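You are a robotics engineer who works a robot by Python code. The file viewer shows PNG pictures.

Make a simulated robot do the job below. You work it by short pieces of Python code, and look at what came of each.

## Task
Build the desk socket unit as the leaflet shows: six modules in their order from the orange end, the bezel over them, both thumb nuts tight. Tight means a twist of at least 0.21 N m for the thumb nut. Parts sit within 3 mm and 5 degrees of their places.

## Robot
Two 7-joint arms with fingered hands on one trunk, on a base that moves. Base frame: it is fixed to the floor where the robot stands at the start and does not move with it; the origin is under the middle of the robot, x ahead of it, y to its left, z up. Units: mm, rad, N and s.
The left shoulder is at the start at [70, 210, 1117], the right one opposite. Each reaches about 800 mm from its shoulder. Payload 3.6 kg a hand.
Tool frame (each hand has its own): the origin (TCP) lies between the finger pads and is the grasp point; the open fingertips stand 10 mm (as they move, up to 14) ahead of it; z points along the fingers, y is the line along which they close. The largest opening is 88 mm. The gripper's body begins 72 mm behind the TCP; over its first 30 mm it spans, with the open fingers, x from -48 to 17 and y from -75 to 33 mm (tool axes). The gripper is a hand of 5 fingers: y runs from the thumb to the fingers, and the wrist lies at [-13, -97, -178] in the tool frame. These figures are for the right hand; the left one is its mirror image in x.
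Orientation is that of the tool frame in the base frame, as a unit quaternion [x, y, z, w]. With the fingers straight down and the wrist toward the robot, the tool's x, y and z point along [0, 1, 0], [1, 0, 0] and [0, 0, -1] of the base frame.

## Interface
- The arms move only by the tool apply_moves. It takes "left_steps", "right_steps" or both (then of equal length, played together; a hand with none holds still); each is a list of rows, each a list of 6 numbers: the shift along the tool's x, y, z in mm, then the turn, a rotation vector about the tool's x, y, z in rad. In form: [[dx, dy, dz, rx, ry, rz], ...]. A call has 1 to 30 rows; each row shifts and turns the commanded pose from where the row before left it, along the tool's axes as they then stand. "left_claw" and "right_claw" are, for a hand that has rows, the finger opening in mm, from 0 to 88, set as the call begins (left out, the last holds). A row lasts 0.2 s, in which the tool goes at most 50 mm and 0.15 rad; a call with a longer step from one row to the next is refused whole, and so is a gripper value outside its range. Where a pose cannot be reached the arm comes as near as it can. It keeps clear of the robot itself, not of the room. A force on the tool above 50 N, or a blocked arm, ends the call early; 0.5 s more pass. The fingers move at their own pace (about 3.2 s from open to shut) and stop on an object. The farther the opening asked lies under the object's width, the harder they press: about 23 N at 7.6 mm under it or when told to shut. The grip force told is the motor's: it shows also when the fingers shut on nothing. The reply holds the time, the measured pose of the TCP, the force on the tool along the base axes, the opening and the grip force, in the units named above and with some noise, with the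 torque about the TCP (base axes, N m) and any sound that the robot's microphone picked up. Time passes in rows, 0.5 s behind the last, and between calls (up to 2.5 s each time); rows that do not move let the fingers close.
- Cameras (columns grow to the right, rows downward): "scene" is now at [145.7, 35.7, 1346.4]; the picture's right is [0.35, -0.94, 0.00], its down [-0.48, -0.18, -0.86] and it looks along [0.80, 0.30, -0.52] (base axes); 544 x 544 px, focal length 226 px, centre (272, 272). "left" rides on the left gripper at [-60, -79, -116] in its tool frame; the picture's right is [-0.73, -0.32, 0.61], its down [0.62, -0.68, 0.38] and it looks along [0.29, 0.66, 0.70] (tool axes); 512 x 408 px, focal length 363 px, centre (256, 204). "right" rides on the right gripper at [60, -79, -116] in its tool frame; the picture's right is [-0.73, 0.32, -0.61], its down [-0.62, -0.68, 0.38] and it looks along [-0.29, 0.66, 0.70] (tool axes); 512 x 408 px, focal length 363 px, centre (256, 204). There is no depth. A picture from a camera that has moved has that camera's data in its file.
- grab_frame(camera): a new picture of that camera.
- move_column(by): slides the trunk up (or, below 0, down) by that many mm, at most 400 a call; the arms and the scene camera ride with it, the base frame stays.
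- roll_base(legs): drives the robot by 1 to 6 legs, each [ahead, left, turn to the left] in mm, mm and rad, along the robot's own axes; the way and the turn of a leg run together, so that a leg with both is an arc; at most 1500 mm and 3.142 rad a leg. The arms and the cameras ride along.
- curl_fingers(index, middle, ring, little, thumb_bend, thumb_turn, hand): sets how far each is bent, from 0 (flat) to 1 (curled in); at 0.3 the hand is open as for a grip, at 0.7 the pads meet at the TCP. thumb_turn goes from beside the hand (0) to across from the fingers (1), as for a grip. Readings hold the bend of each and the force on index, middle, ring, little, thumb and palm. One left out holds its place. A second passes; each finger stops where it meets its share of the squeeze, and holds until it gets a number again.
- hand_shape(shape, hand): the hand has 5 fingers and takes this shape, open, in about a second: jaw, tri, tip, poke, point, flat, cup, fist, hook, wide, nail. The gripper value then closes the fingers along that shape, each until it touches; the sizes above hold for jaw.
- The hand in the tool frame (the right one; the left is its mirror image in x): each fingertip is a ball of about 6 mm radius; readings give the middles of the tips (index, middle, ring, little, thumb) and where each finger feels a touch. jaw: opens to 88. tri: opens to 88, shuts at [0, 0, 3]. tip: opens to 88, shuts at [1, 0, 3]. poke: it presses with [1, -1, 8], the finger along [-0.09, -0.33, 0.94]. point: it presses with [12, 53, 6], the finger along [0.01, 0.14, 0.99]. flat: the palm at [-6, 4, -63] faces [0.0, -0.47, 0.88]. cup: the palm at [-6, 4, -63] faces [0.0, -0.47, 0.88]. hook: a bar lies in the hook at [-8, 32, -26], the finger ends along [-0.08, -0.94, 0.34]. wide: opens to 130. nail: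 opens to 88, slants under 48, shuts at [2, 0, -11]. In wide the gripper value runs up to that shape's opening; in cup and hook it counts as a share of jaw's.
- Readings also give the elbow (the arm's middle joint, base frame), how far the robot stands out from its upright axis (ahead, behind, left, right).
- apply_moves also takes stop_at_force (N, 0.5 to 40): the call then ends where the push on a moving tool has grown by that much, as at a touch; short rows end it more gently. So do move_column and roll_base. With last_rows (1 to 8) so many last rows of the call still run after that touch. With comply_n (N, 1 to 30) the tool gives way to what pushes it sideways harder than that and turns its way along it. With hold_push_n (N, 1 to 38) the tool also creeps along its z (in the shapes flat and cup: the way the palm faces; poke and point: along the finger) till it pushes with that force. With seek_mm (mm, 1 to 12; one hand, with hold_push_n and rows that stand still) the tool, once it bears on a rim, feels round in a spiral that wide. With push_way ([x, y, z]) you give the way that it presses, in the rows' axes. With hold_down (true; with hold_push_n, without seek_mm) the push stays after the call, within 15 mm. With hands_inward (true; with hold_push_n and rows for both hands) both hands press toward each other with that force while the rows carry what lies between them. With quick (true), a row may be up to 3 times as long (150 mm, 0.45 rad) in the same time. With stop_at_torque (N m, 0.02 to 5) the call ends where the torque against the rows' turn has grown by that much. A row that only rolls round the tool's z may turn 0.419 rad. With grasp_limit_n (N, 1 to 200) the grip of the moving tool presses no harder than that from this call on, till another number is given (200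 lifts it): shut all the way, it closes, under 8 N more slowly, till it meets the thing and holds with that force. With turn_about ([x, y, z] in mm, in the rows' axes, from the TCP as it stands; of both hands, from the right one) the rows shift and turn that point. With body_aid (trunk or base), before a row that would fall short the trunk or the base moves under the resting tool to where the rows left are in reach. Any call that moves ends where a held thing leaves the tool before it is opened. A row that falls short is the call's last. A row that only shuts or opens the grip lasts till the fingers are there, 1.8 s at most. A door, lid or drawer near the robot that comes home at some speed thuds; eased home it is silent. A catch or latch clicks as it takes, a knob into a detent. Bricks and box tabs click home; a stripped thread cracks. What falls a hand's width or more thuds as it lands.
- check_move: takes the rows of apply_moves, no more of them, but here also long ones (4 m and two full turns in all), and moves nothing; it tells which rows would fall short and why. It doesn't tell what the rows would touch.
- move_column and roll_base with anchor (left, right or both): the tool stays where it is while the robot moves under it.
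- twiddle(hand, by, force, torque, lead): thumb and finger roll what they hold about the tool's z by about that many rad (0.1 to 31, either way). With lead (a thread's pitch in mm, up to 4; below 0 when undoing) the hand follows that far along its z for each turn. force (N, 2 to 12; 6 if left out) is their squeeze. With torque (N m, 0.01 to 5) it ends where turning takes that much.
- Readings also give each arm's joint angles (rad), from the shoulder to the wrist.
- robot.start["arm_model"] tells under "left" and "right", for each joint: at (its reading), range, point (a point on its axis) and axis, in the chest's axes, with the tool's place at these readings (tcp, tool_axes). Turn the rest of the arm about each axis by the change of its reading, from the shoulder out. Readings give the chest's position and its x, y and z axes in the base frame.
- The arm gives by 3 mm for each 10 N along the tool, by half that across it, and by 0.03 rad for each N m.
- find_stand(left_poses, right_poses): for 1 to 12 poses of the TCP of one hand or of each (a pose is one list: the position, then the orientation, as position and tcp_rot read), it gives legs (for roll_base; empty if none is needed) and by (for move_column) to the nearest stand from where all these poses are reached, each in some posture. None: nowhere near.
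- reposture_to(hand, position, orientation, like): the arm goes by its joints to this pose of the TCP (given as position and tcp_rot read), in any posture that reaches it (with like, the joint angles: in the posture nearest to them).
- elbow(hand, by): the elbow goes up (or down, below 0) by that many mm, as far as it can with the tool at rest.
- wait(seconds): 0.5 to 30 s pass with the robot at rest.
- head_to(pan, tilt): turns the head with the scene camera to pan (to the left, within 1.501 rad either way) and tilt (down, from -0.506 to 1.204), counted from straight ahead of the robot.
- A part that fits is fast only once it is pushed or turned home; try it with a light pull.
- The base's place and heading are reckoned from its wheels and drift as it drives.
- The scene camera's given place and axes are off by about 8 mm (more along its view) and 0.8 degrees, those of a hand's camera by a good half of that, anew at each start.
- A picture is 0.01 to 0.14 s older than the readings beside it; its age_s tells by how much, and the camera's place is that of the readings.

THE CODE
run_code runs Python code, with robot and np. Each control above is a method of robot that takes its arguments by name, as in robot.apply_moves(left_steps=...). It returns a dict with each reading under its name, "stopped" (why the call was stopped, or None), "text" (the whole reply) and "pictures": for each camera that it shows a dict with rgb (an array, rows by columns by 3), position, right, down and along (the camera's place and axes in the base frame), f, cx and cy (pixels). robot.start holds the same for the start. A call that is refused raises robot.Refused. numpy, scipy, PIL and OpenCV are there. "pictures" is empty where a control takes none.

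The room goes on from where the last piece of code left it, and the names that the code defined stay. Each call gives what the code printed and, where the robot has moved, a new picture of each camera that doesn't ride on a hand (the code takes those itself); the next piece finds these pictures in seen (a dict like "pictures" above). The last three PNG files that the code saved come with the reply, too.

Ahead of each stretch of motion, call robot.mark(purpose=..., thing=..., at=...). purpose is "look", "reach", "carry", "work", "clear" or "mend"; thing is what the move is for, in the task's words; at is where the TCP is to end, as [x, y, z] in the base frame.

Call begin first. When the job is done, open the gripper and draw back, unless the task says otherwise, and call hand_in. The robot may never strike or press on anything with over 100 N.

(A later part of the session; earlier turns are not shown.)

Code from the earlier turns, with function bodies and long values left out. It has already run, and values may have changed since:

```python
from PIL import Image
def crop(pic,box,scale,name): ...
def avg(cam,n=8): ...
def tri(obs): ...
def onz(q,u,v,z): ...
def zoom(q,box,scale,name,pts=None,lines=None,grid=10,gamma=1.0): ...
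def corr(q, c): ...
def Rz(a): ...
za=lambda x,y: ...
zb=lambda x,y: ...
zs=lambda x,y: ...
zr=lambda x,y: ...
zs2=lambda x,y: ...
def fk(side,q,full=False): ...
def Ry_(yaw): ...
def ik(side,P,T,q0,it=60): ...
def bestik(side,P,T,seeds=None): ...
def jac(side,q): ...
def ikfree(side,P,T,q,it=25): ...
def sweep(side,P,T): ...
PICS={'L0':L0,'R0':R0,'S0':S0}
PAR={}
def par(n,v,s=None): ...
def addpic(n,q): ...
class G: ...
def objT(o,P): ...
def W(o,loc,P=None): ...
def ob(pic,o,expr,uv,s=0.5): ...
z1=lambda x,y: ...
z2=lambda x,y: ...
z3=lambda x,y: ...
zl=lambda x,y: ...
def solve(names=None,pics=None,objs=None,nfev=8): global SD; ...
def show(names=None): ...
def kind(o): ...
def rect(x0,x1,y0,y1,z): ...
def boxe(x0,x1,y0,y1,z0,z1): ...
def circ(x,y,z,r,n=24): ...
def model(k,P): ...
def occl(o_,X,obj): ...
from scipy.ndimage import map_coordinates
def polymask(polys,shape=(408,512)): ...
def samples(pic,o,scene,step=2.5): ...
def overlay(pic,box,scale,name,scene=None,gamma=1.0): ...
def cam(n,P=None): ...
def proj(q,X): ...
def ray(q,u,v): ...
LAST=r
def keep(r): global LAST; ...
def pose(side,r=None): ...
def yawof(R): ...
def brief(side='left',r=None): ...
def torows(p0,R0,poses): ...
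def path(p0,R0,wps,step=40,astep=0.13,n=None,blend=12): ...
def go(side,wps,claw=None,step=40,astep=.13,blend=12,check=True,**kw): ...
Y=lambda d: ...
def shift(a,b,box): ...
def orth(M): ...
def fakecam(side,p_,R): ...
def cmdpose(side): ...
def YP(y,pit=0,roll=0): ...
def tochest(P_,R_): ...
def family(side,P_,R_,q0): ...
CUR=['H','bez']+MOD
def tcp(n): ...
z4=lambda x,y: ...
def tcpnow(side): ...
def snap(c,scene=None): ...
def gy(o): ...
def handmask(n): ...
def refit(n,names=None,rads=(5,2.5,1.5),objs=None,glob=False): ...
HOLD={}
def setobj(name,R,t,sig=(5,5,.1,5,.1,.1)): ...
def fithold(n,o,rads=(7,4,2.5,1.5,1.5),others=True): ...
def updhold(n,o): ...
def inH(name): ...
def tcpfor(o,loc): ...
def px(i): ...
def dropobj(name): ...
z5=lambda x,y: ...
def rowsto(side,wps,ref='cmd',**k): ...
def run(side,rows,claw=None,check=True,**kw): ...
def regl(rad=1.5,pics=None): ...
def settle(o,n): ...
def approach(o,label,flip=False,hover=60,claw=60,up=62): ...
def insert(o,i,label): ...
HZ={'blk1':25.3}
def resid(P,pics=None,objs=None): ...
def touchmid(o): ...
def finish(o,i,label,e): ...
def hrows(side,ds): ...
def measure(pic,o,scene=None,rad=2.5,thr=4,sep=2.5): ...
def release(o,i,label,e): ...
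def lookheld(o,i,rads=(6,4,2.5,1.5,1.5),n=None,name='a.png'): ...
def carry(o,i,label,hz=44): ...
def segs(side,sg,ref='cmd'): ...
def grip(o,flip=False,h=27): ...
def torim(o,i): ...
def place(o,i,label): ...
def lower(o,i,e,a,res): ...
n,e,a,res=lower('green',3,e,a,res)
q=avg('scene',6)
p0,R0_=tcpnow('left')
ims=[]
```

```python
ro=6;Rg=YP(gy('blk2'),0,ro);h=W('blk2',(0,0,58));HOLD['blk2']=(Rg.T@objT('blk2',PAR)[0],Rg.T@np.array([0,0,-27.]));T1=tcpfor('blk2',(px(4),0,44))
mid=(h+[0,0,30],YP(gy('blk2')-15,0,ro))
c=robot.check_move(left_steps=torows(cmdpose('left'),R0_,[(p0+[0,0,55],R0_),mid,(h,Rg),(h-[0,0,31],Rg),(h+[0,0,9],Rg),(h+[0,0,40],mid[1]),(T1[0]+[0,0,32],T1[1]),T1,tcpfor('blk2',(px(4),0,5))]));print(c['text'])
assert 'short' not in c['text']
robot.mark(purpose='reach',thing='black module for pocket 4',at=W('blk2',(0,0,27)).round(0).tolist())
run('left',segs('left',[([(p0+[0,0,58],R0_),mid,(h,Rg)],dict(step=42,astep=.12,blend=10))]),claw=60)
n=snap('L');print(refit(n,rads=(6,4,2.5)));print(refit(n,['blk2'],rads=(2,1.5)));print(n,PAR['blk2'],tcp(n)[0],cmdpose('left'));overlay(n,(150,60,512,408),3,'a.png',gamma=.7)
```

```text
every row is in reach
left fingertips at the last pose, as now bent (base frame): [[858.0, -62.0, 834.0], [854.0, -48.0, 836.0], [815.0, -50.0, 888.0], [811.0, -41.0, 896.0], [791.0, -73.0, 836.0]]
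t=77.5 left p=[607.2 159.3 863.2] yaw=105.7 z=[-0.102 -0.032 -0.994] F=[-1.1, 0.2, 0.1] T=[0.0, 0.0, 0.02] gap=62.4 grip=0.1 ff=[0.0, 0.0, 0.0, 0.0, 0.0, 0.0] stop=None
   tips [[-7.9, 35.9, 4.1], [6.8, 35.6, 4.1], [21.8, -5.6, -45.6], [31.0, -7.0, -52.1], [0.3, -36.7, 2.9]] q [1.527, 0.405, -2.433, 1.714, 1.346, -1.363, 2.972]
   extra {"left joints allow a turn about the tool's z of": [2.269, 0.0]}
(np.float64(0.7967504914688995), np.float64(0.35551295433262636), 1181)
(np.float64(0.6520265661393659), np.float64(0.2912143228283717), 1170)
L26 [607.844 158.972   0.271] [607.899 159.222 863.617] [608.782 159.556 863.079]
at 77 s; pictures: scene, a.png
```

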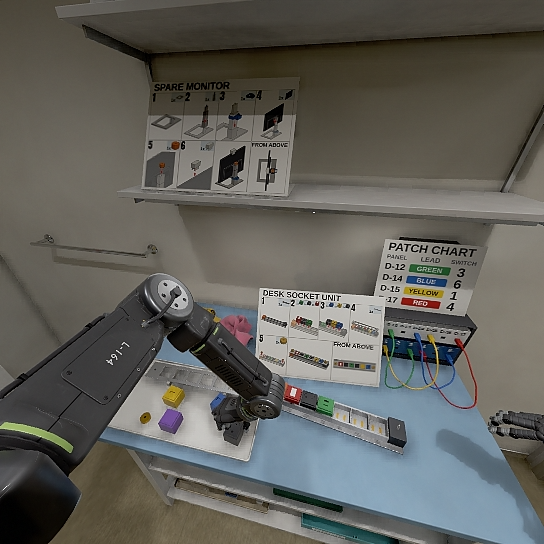

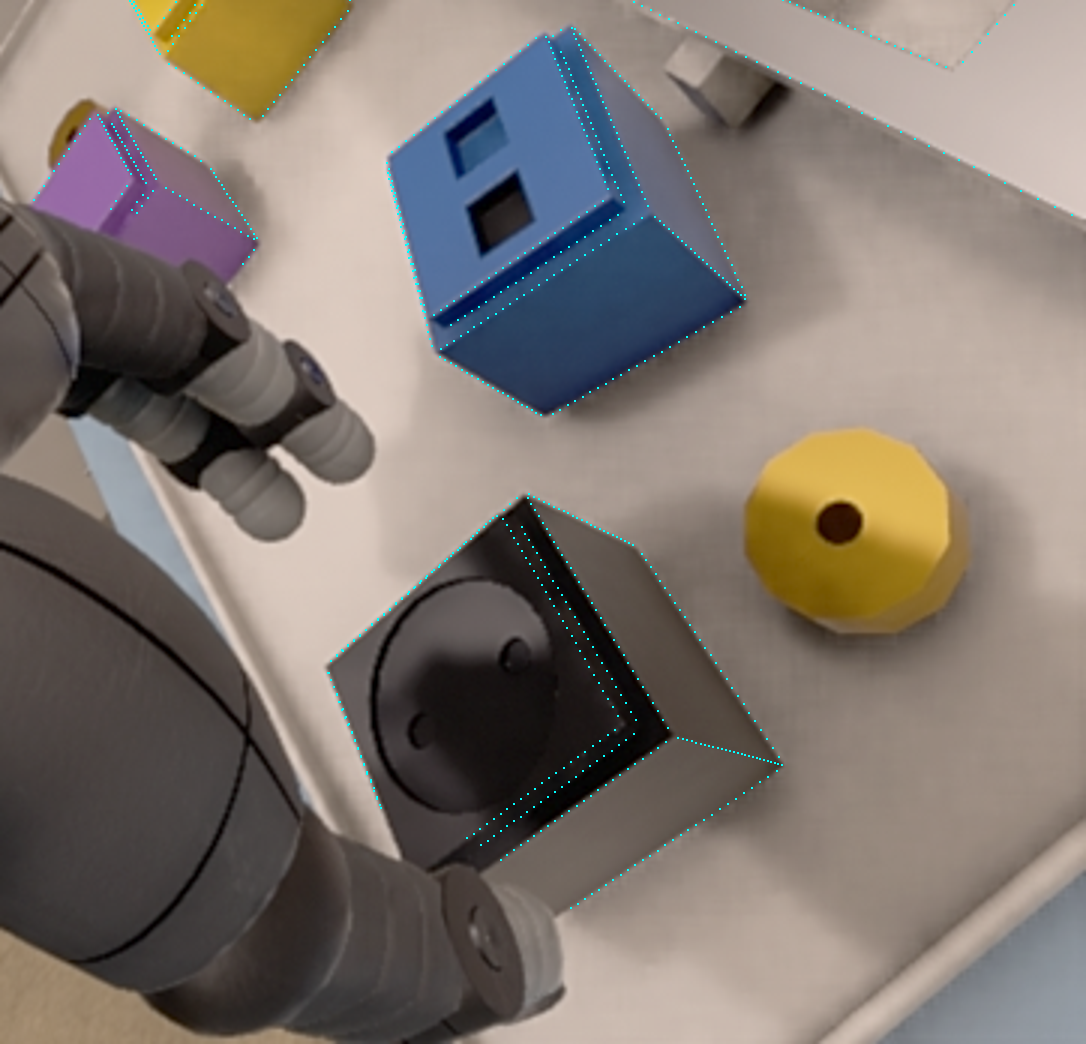

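```python
def grip(o,Rg=None,h=26.5,claw=26,**kw):
    Rg=Y(gy(o)) if Rg is None else Rg
    r1=run('left',segs('left',[([(W(o,(0,0,h)),Rg)],dict(n=3))],ref=.5))
    r2=run('left',[[0]*6],claw=claw,check=False,**kw)
    assert LAST['left_finger forces'][4]>4
    hz=(r1['left_position'][2]+r2['left_position'][2])/2-PAR['ztr'][0]+.2
    CUR.remove(o);t=Rg.T@np.array([0,0,-hz]);t[1]=touchmid(o);HZ[o]=t[2];HOLD[o]=(Rg.T@objT(o,PAR)[0],t)
grip('blk2',YP(gy('blk2'),0,6),grasp_limit_n=12)
o='blk2';T1=tcpfor(o,(px(4),0,44));p0=cmdpose('left');R0_=pose('left')[1]
robot.mark(purpose='carry',thing='black module to pocket 4',at=tcpfor(o,(px(4),0,6.5))[0].round(0).tolist())
lift=[(p0+[0,0,d],R0_) for d in (4,12,24,38)]
ps=lift+path(lift[-1][0],R0_,[(p0+[0,0,70],mid[1]),(T1[0]+[0,0,32],T1[1]),T1],step=34,astep=.12,blend=9)
r=run('left',torows(p0,R0_,ps));assert not r['stopped']
n,e,a,res=lookheld(o,4,rads=(7,4,2.5,1.5,1.5),name='b.png')
```

```text
t=78.5 left p=[607.3 158.9 830.9] yaw=105.7 z=[-0.101 -0.026 -0.995] F=[0.6, 0.8, 0.2] T=[-0.05, 0.03, -0.01] gap=62.4 grip=0.0 ff=[0.0, 0.0, 0.0, 0.0, 0.0, 0.0] stop=None
   tips [[-7.9, 35.9, 4.1], [6.8, 35.6, 4.1], [21.8, -5.6, -45.6], [31.0, -7.0, -52.1], [0.3, -36.7, 2.9]] q [1.44, 0.375, -2.435, 1.618, 1.311, -1.332, 2.969]
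   extra {"left joints allow a turn about the tool's z of": [6.283, -0.175]}
t=80.1 left p=[607.4 159.  830.9] yaw=105.7 z=[-0.099 -0.026 -0.995] F=[0.3, -0.5, 0.2] T=[-0.02, -0.01, -0.01] gap=34.5 grip=11.8 ff=[5.6, 5.7, 0.1, 0.0, 11.4, 0.1] stop=None
   tips [[-7.0, 22.6, 3.0], [7.4, 21.7, 4.4], [21.5, -5.5, -51.0], [30.3, -7.3, -56.3], [0.1, -27.5, 2.7]] q [1.44, 0.375, -2.435, 1.618, 1.309, -1.332, 2.972]
   extra {'left_mean force': [0.02, -0.07, 0.24], 'left_touch': [[-6.9, 19.4, 2.9], [7.7, 17.8, 4.8], None, None, [-0.5, -24.4, 2.2]], 'right_mean force': [-0.08, -0.15, -0.3], "left joints allow a turn about the tool's z of": [6.283, -0.175]}
t=84.7 left p=[825.1 -63.7 877.4] yaw=16.0 z=[-0.03   0.1   -0.995] F=[-0.1, -0.4, -0.5] T=[0.02, 0.0, 0.0] gap=34.5 grip=12.3 ff=[5.6, 5.8, 0.0, 0.0, 11.3, 0.0] stop=None
   tips [[-7.3, 22.1, 2.9], [8.2, 22.4, 3.0], [21.5, -3.8, -55.0], [30.6, -5.6, -59.6], [0.5, -28.1, 1.9]] q [1.286, 0.002, -2.021, 1.189, 0.702, -1.087, 1.637]
   extra {'left_touch': [[-8.3, 18.1, 2.8], [6.9, 18.3, 2.9], None, None, [0.6, -24.3, 3.7]], "left joints allow a turn about the tool's z of": [0.873, -0.698]}
hold blk2 [-2.63 -2.8  25.32] rot deg [ 0.12 -5.97 -0.34] sd [0.069 0.076 0.001 0.176 0.002 0.002]
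  LOOK L27 [  0.35   0.16 788.  ] [ 0.889 -1.491 44.622] [-0.221 -0.115  0.149] true-cmd [ 0.114 -0.317 -1.074]
at 85 s; pictures: scene, b.png
```

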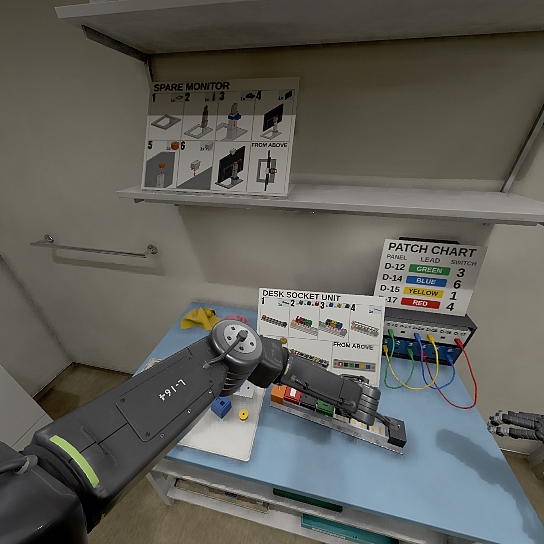

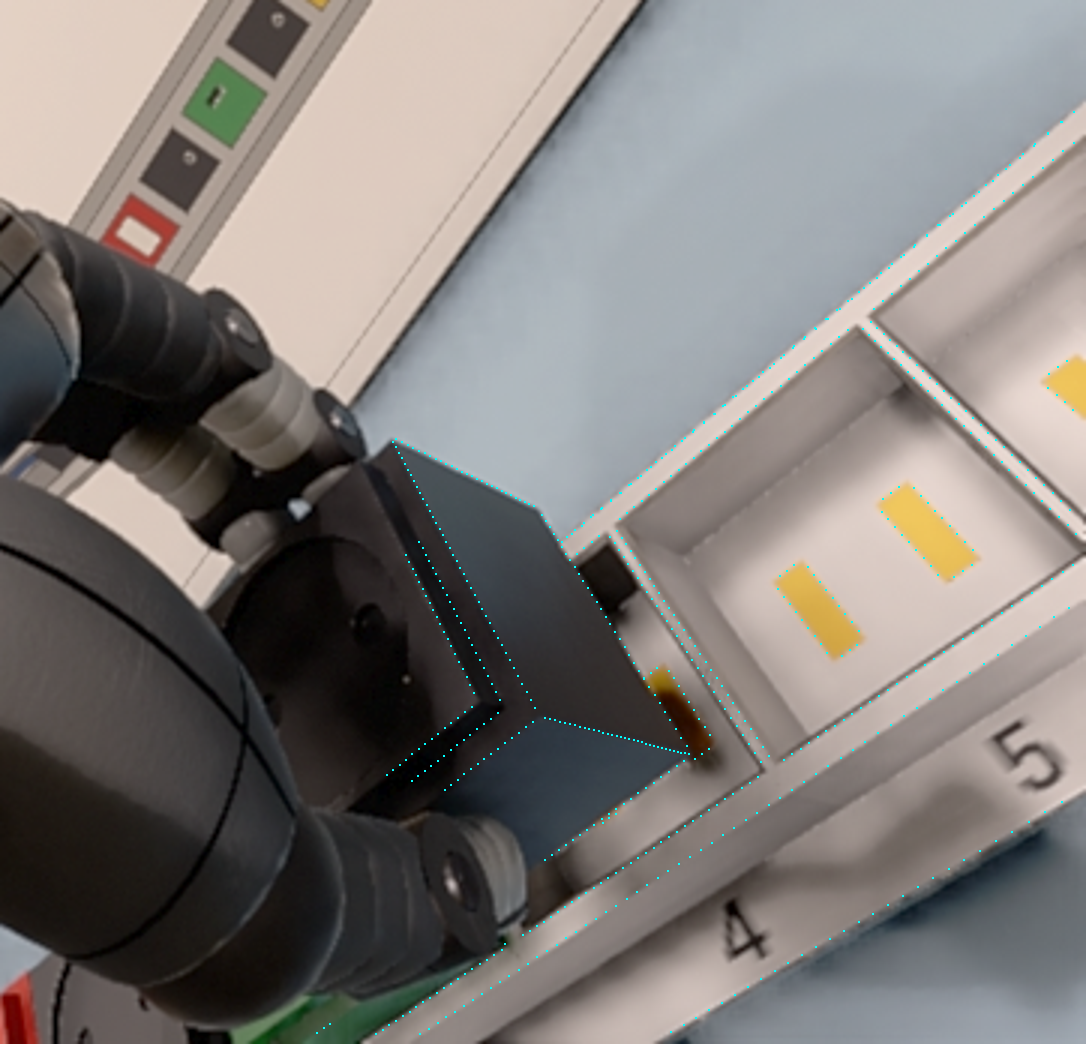

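```python
YB={'blk2':(.2,-.7),'yel':(.1,-.3),'blue':(.1,-.4)}
def torim(o,i):
    x,y=px(i)+YB[o][0],YB[o][1]
    run('left',segs('left',[([tcpfor(o,(x,y,36)),tcpfor(o,(x,y,27))],dict(n=4,blend=2))],ref=.65))
    return lookheld(o,i)
def lower(o,i,e,a,res):
    assert np.abs(e[:2]).max()<3 and np.abs(a).max()<3 and res[0]<.65
    zend=33-HOLD[o][1][2];z1=e[2]-min(2,max(0,e[2]-24.5));x,y=px(i)+.2*e[0]+.8*YB[o][0],.2*e[1]+.8*YB[o][1]
    run('left',segs('left',[([tcpfor(o,(x,y,z1))],dict(n=1)),([tcpfor(o,(x,y,zend))],dict(n=4))],ref='vis'),stop_at_force=6)
    return lookheld(o,i)
n=place('blk2',4,'black module')
```

```text
t=85.9 left p=[825.8 -60.7 860.3] yaw=15.9 z=[-0.025  0.104 -0.994] F=[1.0, -0.3, 0.1] T=[0.01, -0.03, -0.01] gap=34.5 grip=12.1 ff=[5.6, 5.8, 0.1, 0.1, 11.4, 0.0] stop=None
   tips [[-7.3, 22.1, 2.9], [8.2, 22.4, 3.0], [21.5, -3.8, -55.0], [30.6, -5.6, -59.6], [0.5, -28.1, 1.9]] q [1.246, -0.012, -2.032, 1.134, 0.67, -1.059, 1.642]
   extra {'left_touch': [[-8.3, 17.3, 3.2], [7.9, 18.5, 3.3], None, None, [-0.5, -23.3, 2.8]], "left joints allow a turn about the tool's z of": [0.873, -0.698]}
hold blk2 [-2.47 -2.59 25.32] rot deg [-0.03 -5.8  -0.26] sd [0.071 0.079 0.002 0.179 0.002 0.002]
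  LOOK L28 [  0.36   0.16 704.  ] [-1.393 -0.157 27.173] [0.365 0.14  0.096] true-cmd [-1.33  -0.319 -0.498]
t=87.3 left p=[827.7 -63.  841.4] yaw=15.6 z=[-0.031  0.101 -0.994] F=[0.3, -0.2, -0.7] T=[-0.05, 0.02, 0.01] gap=34.9 grip=11.8 ff=[5.7, 6.0, 0.0, 0.0, 11.6, 0.0] stop=None
   tips [[-7.3, 22.1, 2.9], [8.2, 22.4, 3.0], [21.5, -3.8, -55.0], [30.6, -5.6, -59.6], [0.4, -27.6, 3.1]] q [1.159, -0.017, -1.955, 1.054, 0.604, -1.042, 1.571]
   extra {'left_touch': [[-8.3, 18.3, 2.5], [6.6, 17.8, 2.9], None, None, [0.1, -23.9, 3.4]], "left joints allow a turn about the tool's z of": [0.873, -0.698]}
hold blk2 [-2.65 -2.87 25.54] rot deg [-0.05 -5.67 -0.55] sd [0.175 0.23  0.003 0.209 0.006 0.004]
  LOOK L29 [  0.4    0.16 665.  ] [-0.054 -0.489  8.243] [-0.16   0.287 -0.115] true-cmd [-1.138  0.297  0.726]
t=88.9 left p=[827.8 -62.9 841.4] yaw=15.6 z=[-0.031  0.101 -0.994] F=[0.0, 0.2, 0.1] T=[-0.02, -0.02, -0.02] gap=54.8 grip=0.1 ff=[0.0, 0.0, 0.0, 0.0, 0.0, 0.0] stop=None
   tips [[-8.4, 32.4, 3.0], [6.6, 32.6, 3.7], [20.9, -5.2, -46.8], [30.2, -7.1, -53.2], [-0.8, -33.7, 3.3]] q [1.159, -0.017, -1.955, 1.056, 0.604, -1.042, 1.573]
   extra {'left_mean force': [0.16, 0.15, -0.13], 'right_mean force': [0.15, -0.08, 0.22], "left joints allow a turn about the tool's z of": [0.873, -0.698]}
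hold blk2 [-3.83 -4.56 29.59] rot deg [ 1.26 -5.58 -1.  ] sd [0.588 0.502 0.004 0.648 0.004 0.007]
SETTLED (np.float64(0.40857349466167003), np.float64(0.16356956525006697), 621) L30 [ 0.652 -2.039  4.045] [-1.396  0.361  0.409]
at 89 s; pictures: scene, a.png, b.png
```

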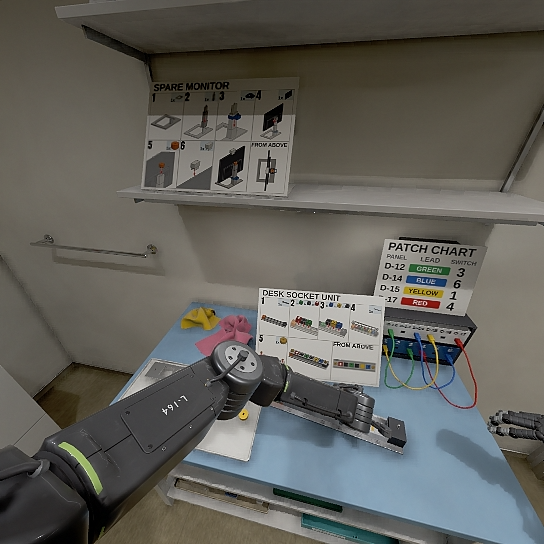

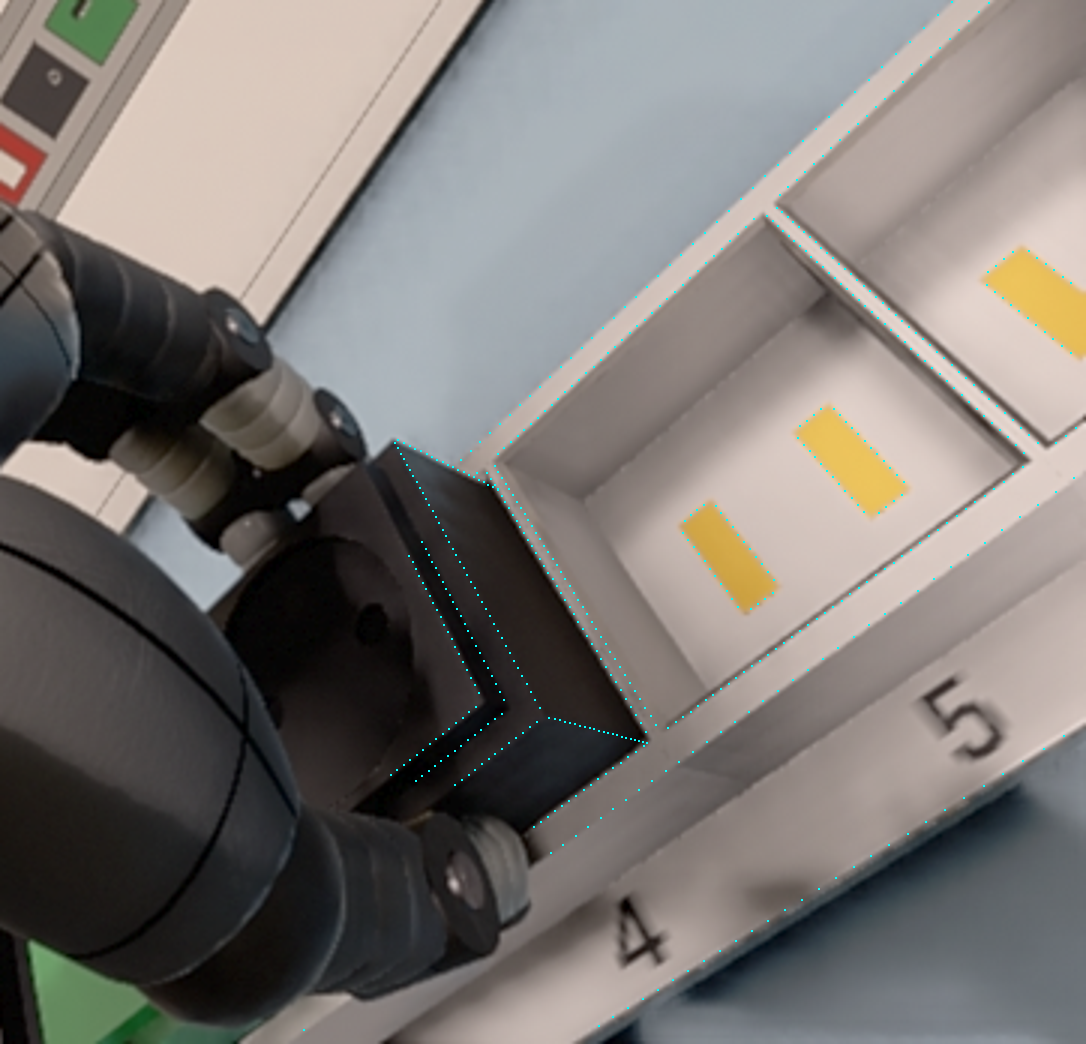

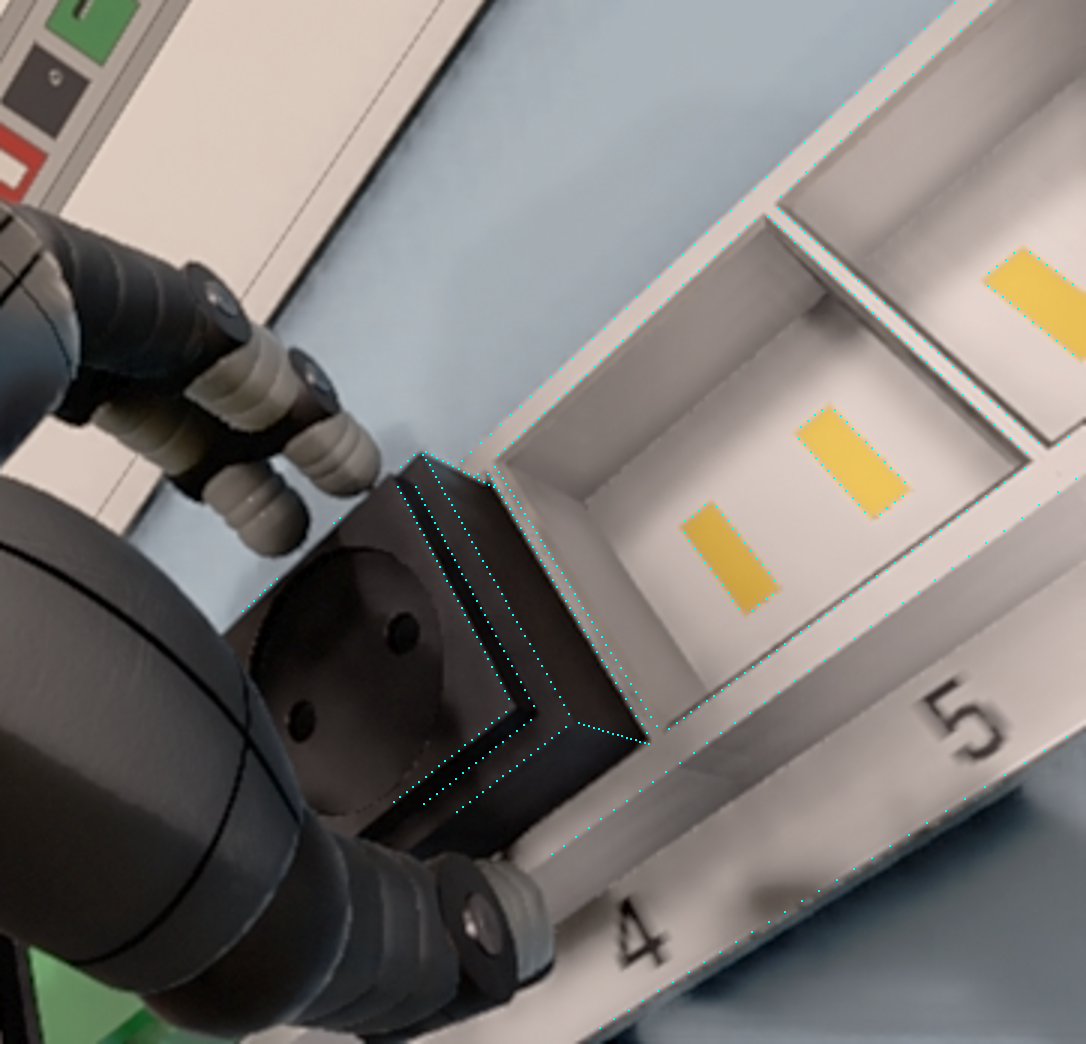

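```python
n=approach('yel','yellow module')
m=snap('R');zoom(PICS[m],(100,15,190,135),9,'c.png',grid=0,gamma=.7)
assert np.linalg.norm(tcp(n)[0][:2]-PAR['yel'][:2])<5
grip('yel',grasp_limit_n=12);n,e,a,res=carry('yel',5,'yellow module to pocket 5')
```

```text
t=93.6 left p=[569.  374.  863.4] yaw=17.4 z=[ 0.004 -0.001 -1.   ] F=[0.0, -0.2, 0.7] T=[-0.02, 0.01, 0.04] gap=60.4 grip=0.0 ff=[0.1, 0.1, 0.1, 0.0, 0.0, 0.0] stop=None
   tips [[-8.1, 35.9, 3.2], [6.3, 34.8, 3.4], [20.9, -5.2, -46.8], [30.2, -7.2, -51.6], [-0.1, -37.0, 3.3]] q [1.241, 1.388, -2.103, 1.689, 0.227, -0.298, 1.475]
   extra {"left joints allow a turn about the tool's z of": [2.269, -2.967]}
(np.float64(0.7288196121914441), np.float64(0.28884072009352035), 790)
(np.float64(0.5984874988178933), np.float64(0.2992069648734951), 789)
L31 [567.808 377.47   -1.271] [569.354 374.817 862.6  ] [566.157 376.523 864.103]
t=94.5 left p=[567.8 377.4 832.7] yaw=17.2 z=[ 0.002 -0.001 -1.   ] F=[0.6, 0.1, 0.0] T=[-0.01, 0.02, -0.01] gap=60.4 grip=0.0 ff=[0.0, 0.0, 0.1, 0.1, 0.0, 0.0] stop=None
   tips [[-8.1, 35.9, 3.2], [6.3, 34.8, 3.4], [20.9, -5.2, -46.8], [30.2, -7.2, -51.6], [-0.1, -37.0, 3.3]] q [1.063, 1.328, -1.986, 1.592, 0.044, -0.265, 1.658]
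   extra {"left joints allow a turn about the tool's z of": [1.92, -3.142]}
t=95.9 left p=[566.  378.8 833.9] yaw=17.4 z=[ 0.002 -0.001 -1.   ] F=[0.7, -0.1, 0.5] T=[-0.01, 0.0, -0.03] gap=36.4 grip=12.2 ff=[5.6, 5.9, 0.0, 0.0, 11.5, 0.0] stop=None
   tips [[-7.4, 23.1, 2.8], [7.5, 23.1, 3.6], [21.2, -6.0, -49.9], [30.3, -7.1, -54.6], [0.2, -27.0, 2.4]] q [1.059, 1.326, -1.983, 1.59, 0.038, -0.265, 1.662]
   extra {'left_mean force': [-0.08, 0.01, 0.14], 'left_touch': [[-6.6, 18.9, 2.4], [7.5, 19.2, 3.4], None, None, [-0.3, -22.7, 1.8]], 'right_mean force': [-0.22, 0.04, 0.02], "left joints allow a turn about the tool's z of": [1.92, -3.142]}
t=102.2 left p=[ 838.6 -109.6  876.4] yaw=16.0 z=[ 0.004  0.002 -1.   ] F=[-0.3, -0.2, -1.2] T=[0.01, 0.02, 0.02] gap=35.8 grip=11.8 ff=[5.4, 5.7, 0.0, 0.0, 11.1, 0.0] stop=None
   tips [[-7.4, 23.1, 2.8], [7.2, 22.3, 3.1], [22.5, -3.5, -54.5], [31.3, -4.5, -60.2], [0.5, -26.7, 2.4]] q [1.093, -0.047, -1.716, 1.065, 0.503, -1.108, 1.499]
   extra {'left_touch': [[-7.3, 19.1, 2.5], [8.0, 19.3, 3.5], None, None, [1.8, -23.4, 1.8]], "left joints allow a turn about the tool's z of": [0.873, -0.524]}
hold yel [ 0.59 -1.84 27.78] rot deg [ 0.31 -0.56  0.52] sd [0.084 0.07  0.001 0.183 0.002 0.002]
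  LOOK L32 [  0.4    0.19 773.  ] [-0.237  0.3   41.309] [-0.233 -0.564 -0.704] true-cmd [ 0.394  2.48  -1.32 ]
at 102 s; pictures: scene, a.png, c.png, b.png
```

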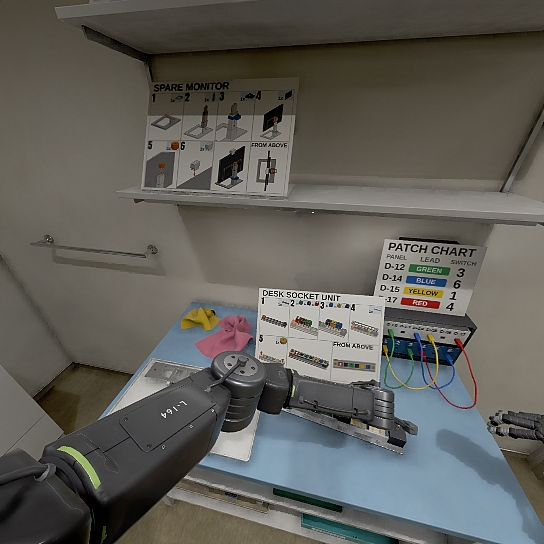

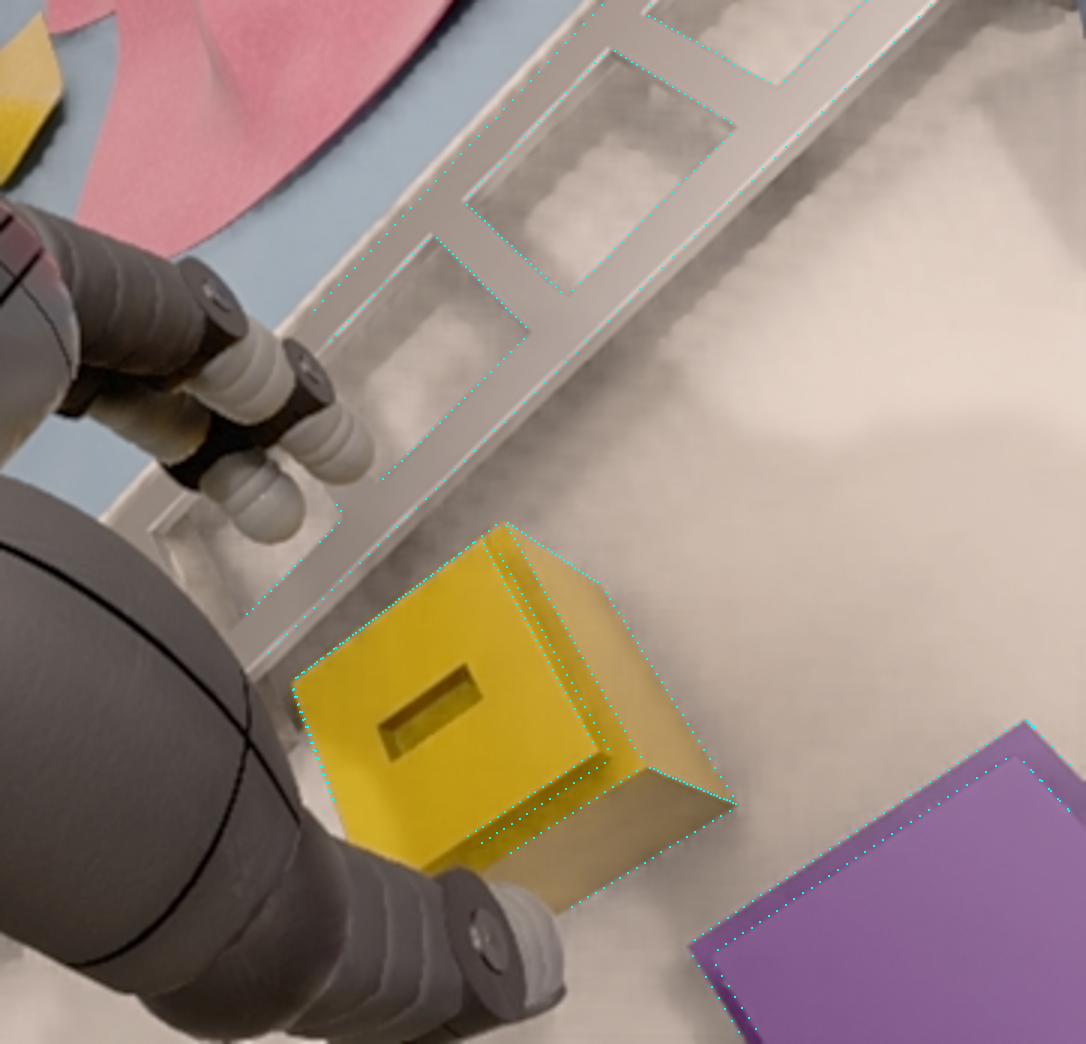

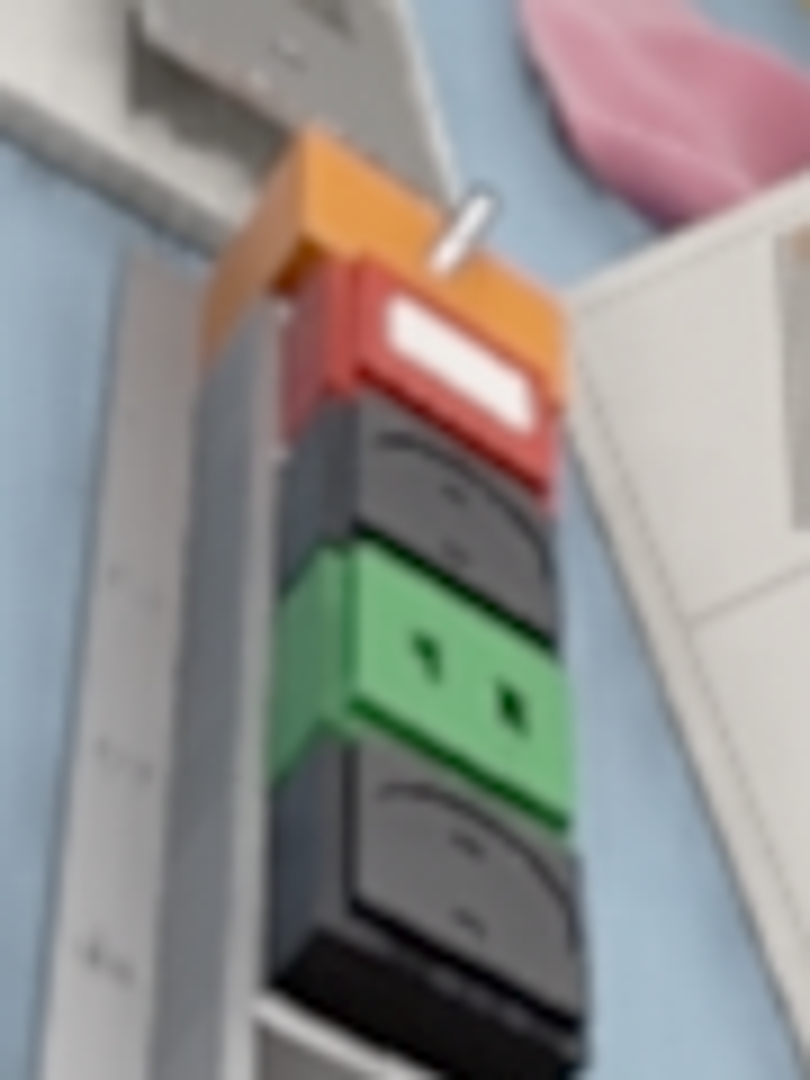

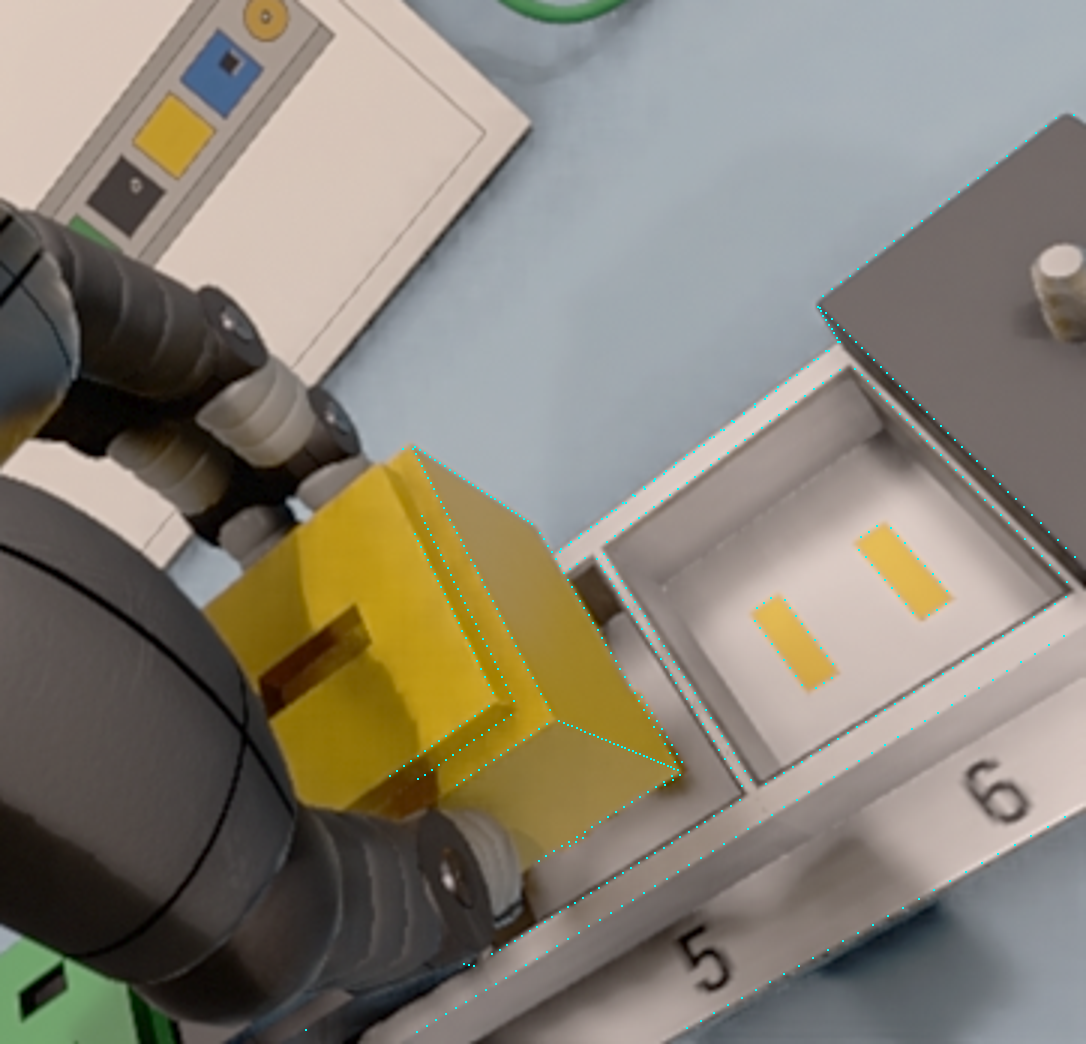

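```python
n=place('yel',5,'yellow module')
import shutil;shutil.copy('b.png','c.png')
n=approach('blue','blue module')
assert np.linalg.norm(tcp(n)[0][:2]-PAR['blue'][:2])<5
grip('blue',grasp_limit_n=12);n,e,a,res=carry('blue',6,'blue module to pocket 6')
```

```text
t=103.4 left p=[ 838.3 -111.   862.5] yaw=16.4 z=[ 0.002  0.016 -1.   ] F=[0.3, 0.0, -1.0] T=[0.0, 0.01, -0.01] gap=35.8 grip=12.5 ff=[5.3, 5.6, 0.0, 0.0, 11.1, 0.1] stop=None
   tips [[-7.4, 23.1, 2.8], [7.2, 22.3, 3.1], [22.5, -3.5, -54.5], [31.3, -4.5, -60.2], [0.5, -26.7, 2.4]] q [1.031, -0.073, -1.663, 1.005, 0.435, -1.108, 1.468]
   extra {'left_touch': [[-7.3, 19.1, 2.7], [8.2, 19.2, 1.8], None, None, [0.7, -22.7, 1.9]], "left joints allow a turn about the tool's z of": [0.873, -0.524]}
hold yel [ 0.57 -1.84 27.79] rot deg [ 0.32 -0.6   0.56] sd [0.067 0.063 0.001 0.176 0.001 0.001]
  LOOK L33 [  0.35   0.19 739.  ] [ 0.384 -1.029 27.037] [-0.1    0.057 -0.219] true-cmd [ 0.709  0.804 -1.024]
t=104.9 left p=[ 838.8 -110.8  855. ] yaw=16.5 z=[ 0.003  0.018 -1.   ] F=[0.4, 0.5, -1.3] T=[-0.01, 0.02, -0.01] gap=35.9 grip=11.9 ff=[5.6, 6.2, 0.0, 0.1, 11.1, 0.1] stop=stopped in row 4 (left hand): the force on the tool changed by as much as was asked; the commanded pose now lies on the row's line, as far along as the tool got
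   tips [[-7.4, 23.1, 2.8], [7.2, 22.3, 3.1], [22.5, -3.5, -54.5], [31.3, -4.5, -60.2], [0.5, -26.7, 2.4]] q [1.011, -0.086, -1.656, 0.969, 0.414, -1.086, 1.463]
   extra {'left_touch': [[-7.2, 17.9, 3.1], [8.2, 19.5, 3.0], None, None, [1.1, -22.8, 2.1]], "left joints allow a turn about the tool's z of": [0.873, -0.349], 'stopped in row 4 (left hand)': "the force on the tool changed by as much as was asked; the commanded pose now lies on the row's line, as far along as the tool got"}
hold yel [ 0.49 -1.7  27.84] rot deg [-0.2  -1.17  0.31] sd [0.128 0.082 0.001 0.173 0.002 0.003]
  LOOK L34 [  0.46   0.16 723.  ] [ 0.441 -0.347 18.893] [ 0.55  -0.445  0.038] true-cmd [ 0.93   1.179 -1.307]
Traceback (most recent call last):
  File "code53", line 2, in <module>
    n=place('yel',5,'yellow module')
  File "code44", line 11, in place
    n,e,a,res=torim(o,i);n,e,a,res=lower(o,i,e,a,res);assert e[2]<14
                                                             ^^^^^^^
AssertionError
at 105 s; pictures: scene, a.png
```

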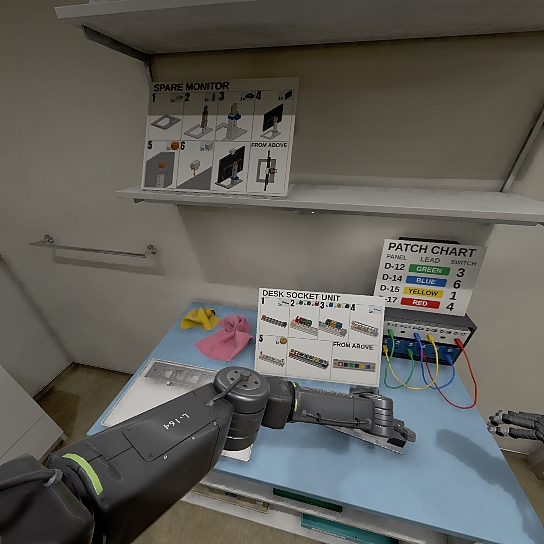

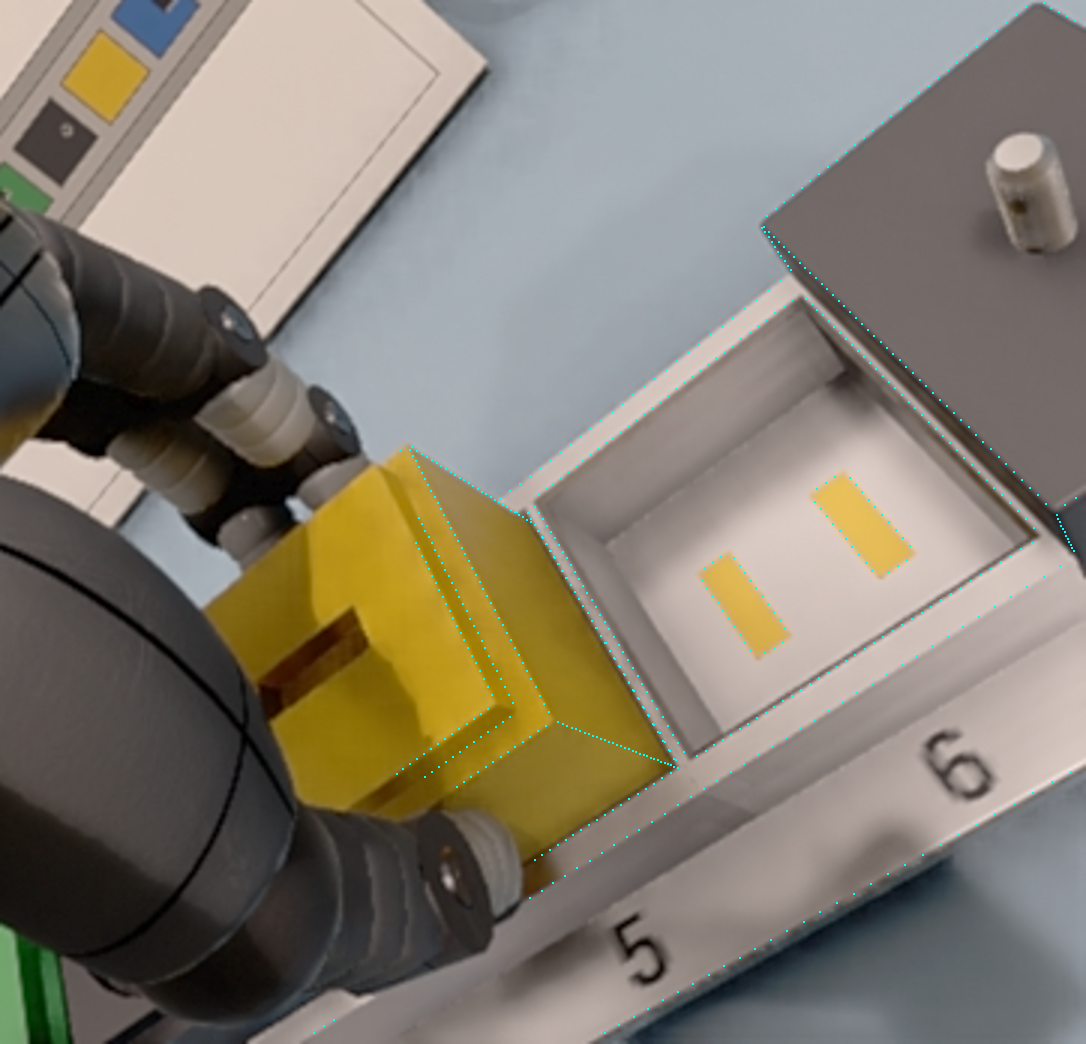

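```python
run('left',hrows('left',[(-.3,0,-3.5),(0,0,-5),(0,0,-5)]),stop_at_force=6)
n,e,a,res=lookheld('yel',5);assert e[2]<12
n=release('yel',5,'yellow module',e)
import shutil;shutil.copy('b.png','c.png')
n=approach('blue','blue module')
assert np.linalg.norm(tcp(n)[0][:2]-PAR['blue'][:2])<5
grip('blue',grasp_limit_n=12);n,e,a,res=carry('blue',6,'blue module to pocket 6')
```

```text
t=105.9 left p=[ 839.  -110.7  841.1] yaw=16.6 z=[ 0.004  0.015 -1.   ] F=[0.6, 0.5, -0.2] T=[0.02, 0.01, -0.02] gap=35.9 grip=12.3 ff=[5.7, 6.3, 0.0, 0.0, 11.1, 0.0] stop=None
   tips [[-7.4, 23.1, 2.8], [7.2, 22.3, 3.1], [22.5, -3.5, -54.5], [31.3, -4.5, -60.2], [0.5, -26.7, 2.4]] q [0.986, -0.11, -1.66, 0.902, 0.4, -1.045, 1.457]
   extra {'left_touch': [[-6.7, 19.0, 3.4], [7.9, 18.9, 2.8], None, None, [1.2, -23.6, 1.8]], "left joints allow a turn about the tool's z of": [0.873, -0.349]}
hold yel [ 0.14 -2.17 27.79] rot deg [ 0.36 -1.73  0.14] sd [0.165 0.206 0.002 0.195 0.005 0.003]
  LOOK L35 [  0.39   0.16 683.  ] [ 0.924 -0.645  5.388] [-0.076 -1.032  0.244] true-cmd [ 1.18   1.324 -1.081]
t=107.4 left p=[ 839.  -110.9  840.9] yaw=16.4 z=[ 0.001  0.014 -1.   ] F=[-0.1, 0.4, 0.4] T=[-0.01, 0.04, 0.02] gap=54.0 grip=0.0 ff=[0.1, 0.1, 0.0, 0.0, 0.0, 0.0] stop=None
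   tips [[-6.8, 32.6, 3.1], [7.6, 32.6, 4.6], [20.5, -5.9, -47.0], [31.0, -6.3, -54.8], [0.6, -34.4, 3.4]] q [0.986, -0.11, -1.66, 0.902, 0.4, -1.044, 1.459]
   extra {'left_mean force': [0.42, 0.44, 0.15], 'right_mean force': [0.2, -0.14, 0.16], "left joints allow a turn about the tool's z of": [0.873, -0.349]}
hold yel [ 0.87 -1.94 30.96] rot deg [ 0.48 -0.61  0.35] sd [0.445 0.322 0.003 0.474 0.004 0.006]
SETTLED (np.float64(0.390518338273526), np.float64(0.1613397525177798), 652) L36 [ 0.365 -0.491  2.022] [-0.202  0.066  0.021]
t=111.5 left p=[632.6 237.8 863. ] yaw=1.5 z=[-0.001  0.001 -1.   ] F=[-1.1, -0.2, 0.7] T=[0.01, -0.02, 0.02] gap=60.3 grip=0.1 ff=[0.1, 0.0, 0.1, 0.1, 0.0, 0.0] stop=None
   tips [[-7.0, 35.7, 3.4], [7.8, 36.2, 3.8], [20.5, -5.9, -47.0], [31.2, -5.9, -52.5], [0.0, -35.9, 3.5]] q [0.981, 1.194, -1.749, 1.841, 0.354, -0.511, 1.159]
   extra {"left joints allow a turn about the tool's z of": [0.349, -1.047]}
(np.float64(0.9746474870884735), np.float64(0.33081657483827465), 622)
(np.float64(0.5919642465170881), np.float64(0.2363637630871451), 621)
L37 [634.681 239.186  -1.554] [633.082 237.858 862.551] [632.603 238.405 865.232]
t=112.7 left p=[634.9 239.7 830.8] yaw=1.1 z=[-0.001  0.001 -1.   ] F=[-1.1, -0.6, -0.4] T=[0.0, 0.02, 0.0] gap=60.3 grip=0.1 ff=[0.0, 0.2, 0.1, 0.0, 0.1, 0.0] stop=None
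   tips [[-7.0, 35.7, 3.4], [7.8, 36.2, 3.8], [20.5, -5.9, -47.0], [31.2, -5.9, -52.5], [0.0, -35.9, 3.5]] q [0.941, 1.129, -1.77, 1.737, 0.265, -0.454, 1.236]
   extra {"left joints allow a turn about the tool's z of": [5.411, -2.269]}
t=114.1 left p=[633.9 239.7 831.2] yaw=1.1 z=[-0.001  0.001 -1.   ] F=[0.1, 1.1, 0.3] T=[-0.03, 0.04, 0.0] gap=36.6 grip=12.0 ff=[5.7, 6.1, 0.1, 0.0, 11.5, 0.1] stop=None
   tips [[-6.8, 24.3, 3.2], [7.1, 23.5, 2.9], [21.0, -6.5, -49.3], [30.1, -7.4, -55.0], [-0.3, -25.5, 1.5]] q [0.937, 1.129, -1.768, 1.735, 0.264, -0.454, 1.237]
   extra {'left_mean force': [0.07, -0.03, 0.28], 'left_touch': [[-6.9, 20.4, 2.3], [7.1, 20.1, 2.9], None, None, [0.4, -21.7, 3.2]], 'right_mean force': [0.45, -0.03, 0.03], "left joints allow a turn about the tool's z of": [5.411, -2.269]}
t=119.5 left p=[ 852.3 -158.3  878.9] yaw=16.1 z=[ 0.004  0.002 -1.   ] F=[-0.3, 0.4, -0.3] T=[-0.01, -0.03, 0.02] gap=36.7 grip=12.3 ff=[5.6, 5.8, 0.1, 0.0, 11.5, 0.0] stop=None
   tips [[-6.8, 24.3, 3.2], [7.1, 23.5, 2.9], [20.8, -3.9, -54.7], [30.9, -4.1, -58.9], [-0.3, -25.5, 1.5]] q [1.033, -0.232, -1.623, 0.824, 0.445, -1.089, 1.421]
   extra {'left_touch': [[-7.3, 19.7, 2.7], [7.5, 20.1, 3.1], None, None, [-0.4, -21.7, 1.9]], "left joints allow a turn about the tool's z of": [0.873, -0.175]}
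hold blue [ 0.41 -0.79 25.81] rot deg [-0.23  0.01 -0.14] sd [0.076 0.066 0.001 0.189 0.002 0.002]
  LOOK L38 [  0.58   0.22 631.  ] [ 0.882 -0.28  44.679] [ 0.46  -0.088  0.057] true-cmd [1.283 1.07  0.208]
at 119 s; pictures: scene, c.png, a.png, b.png
```

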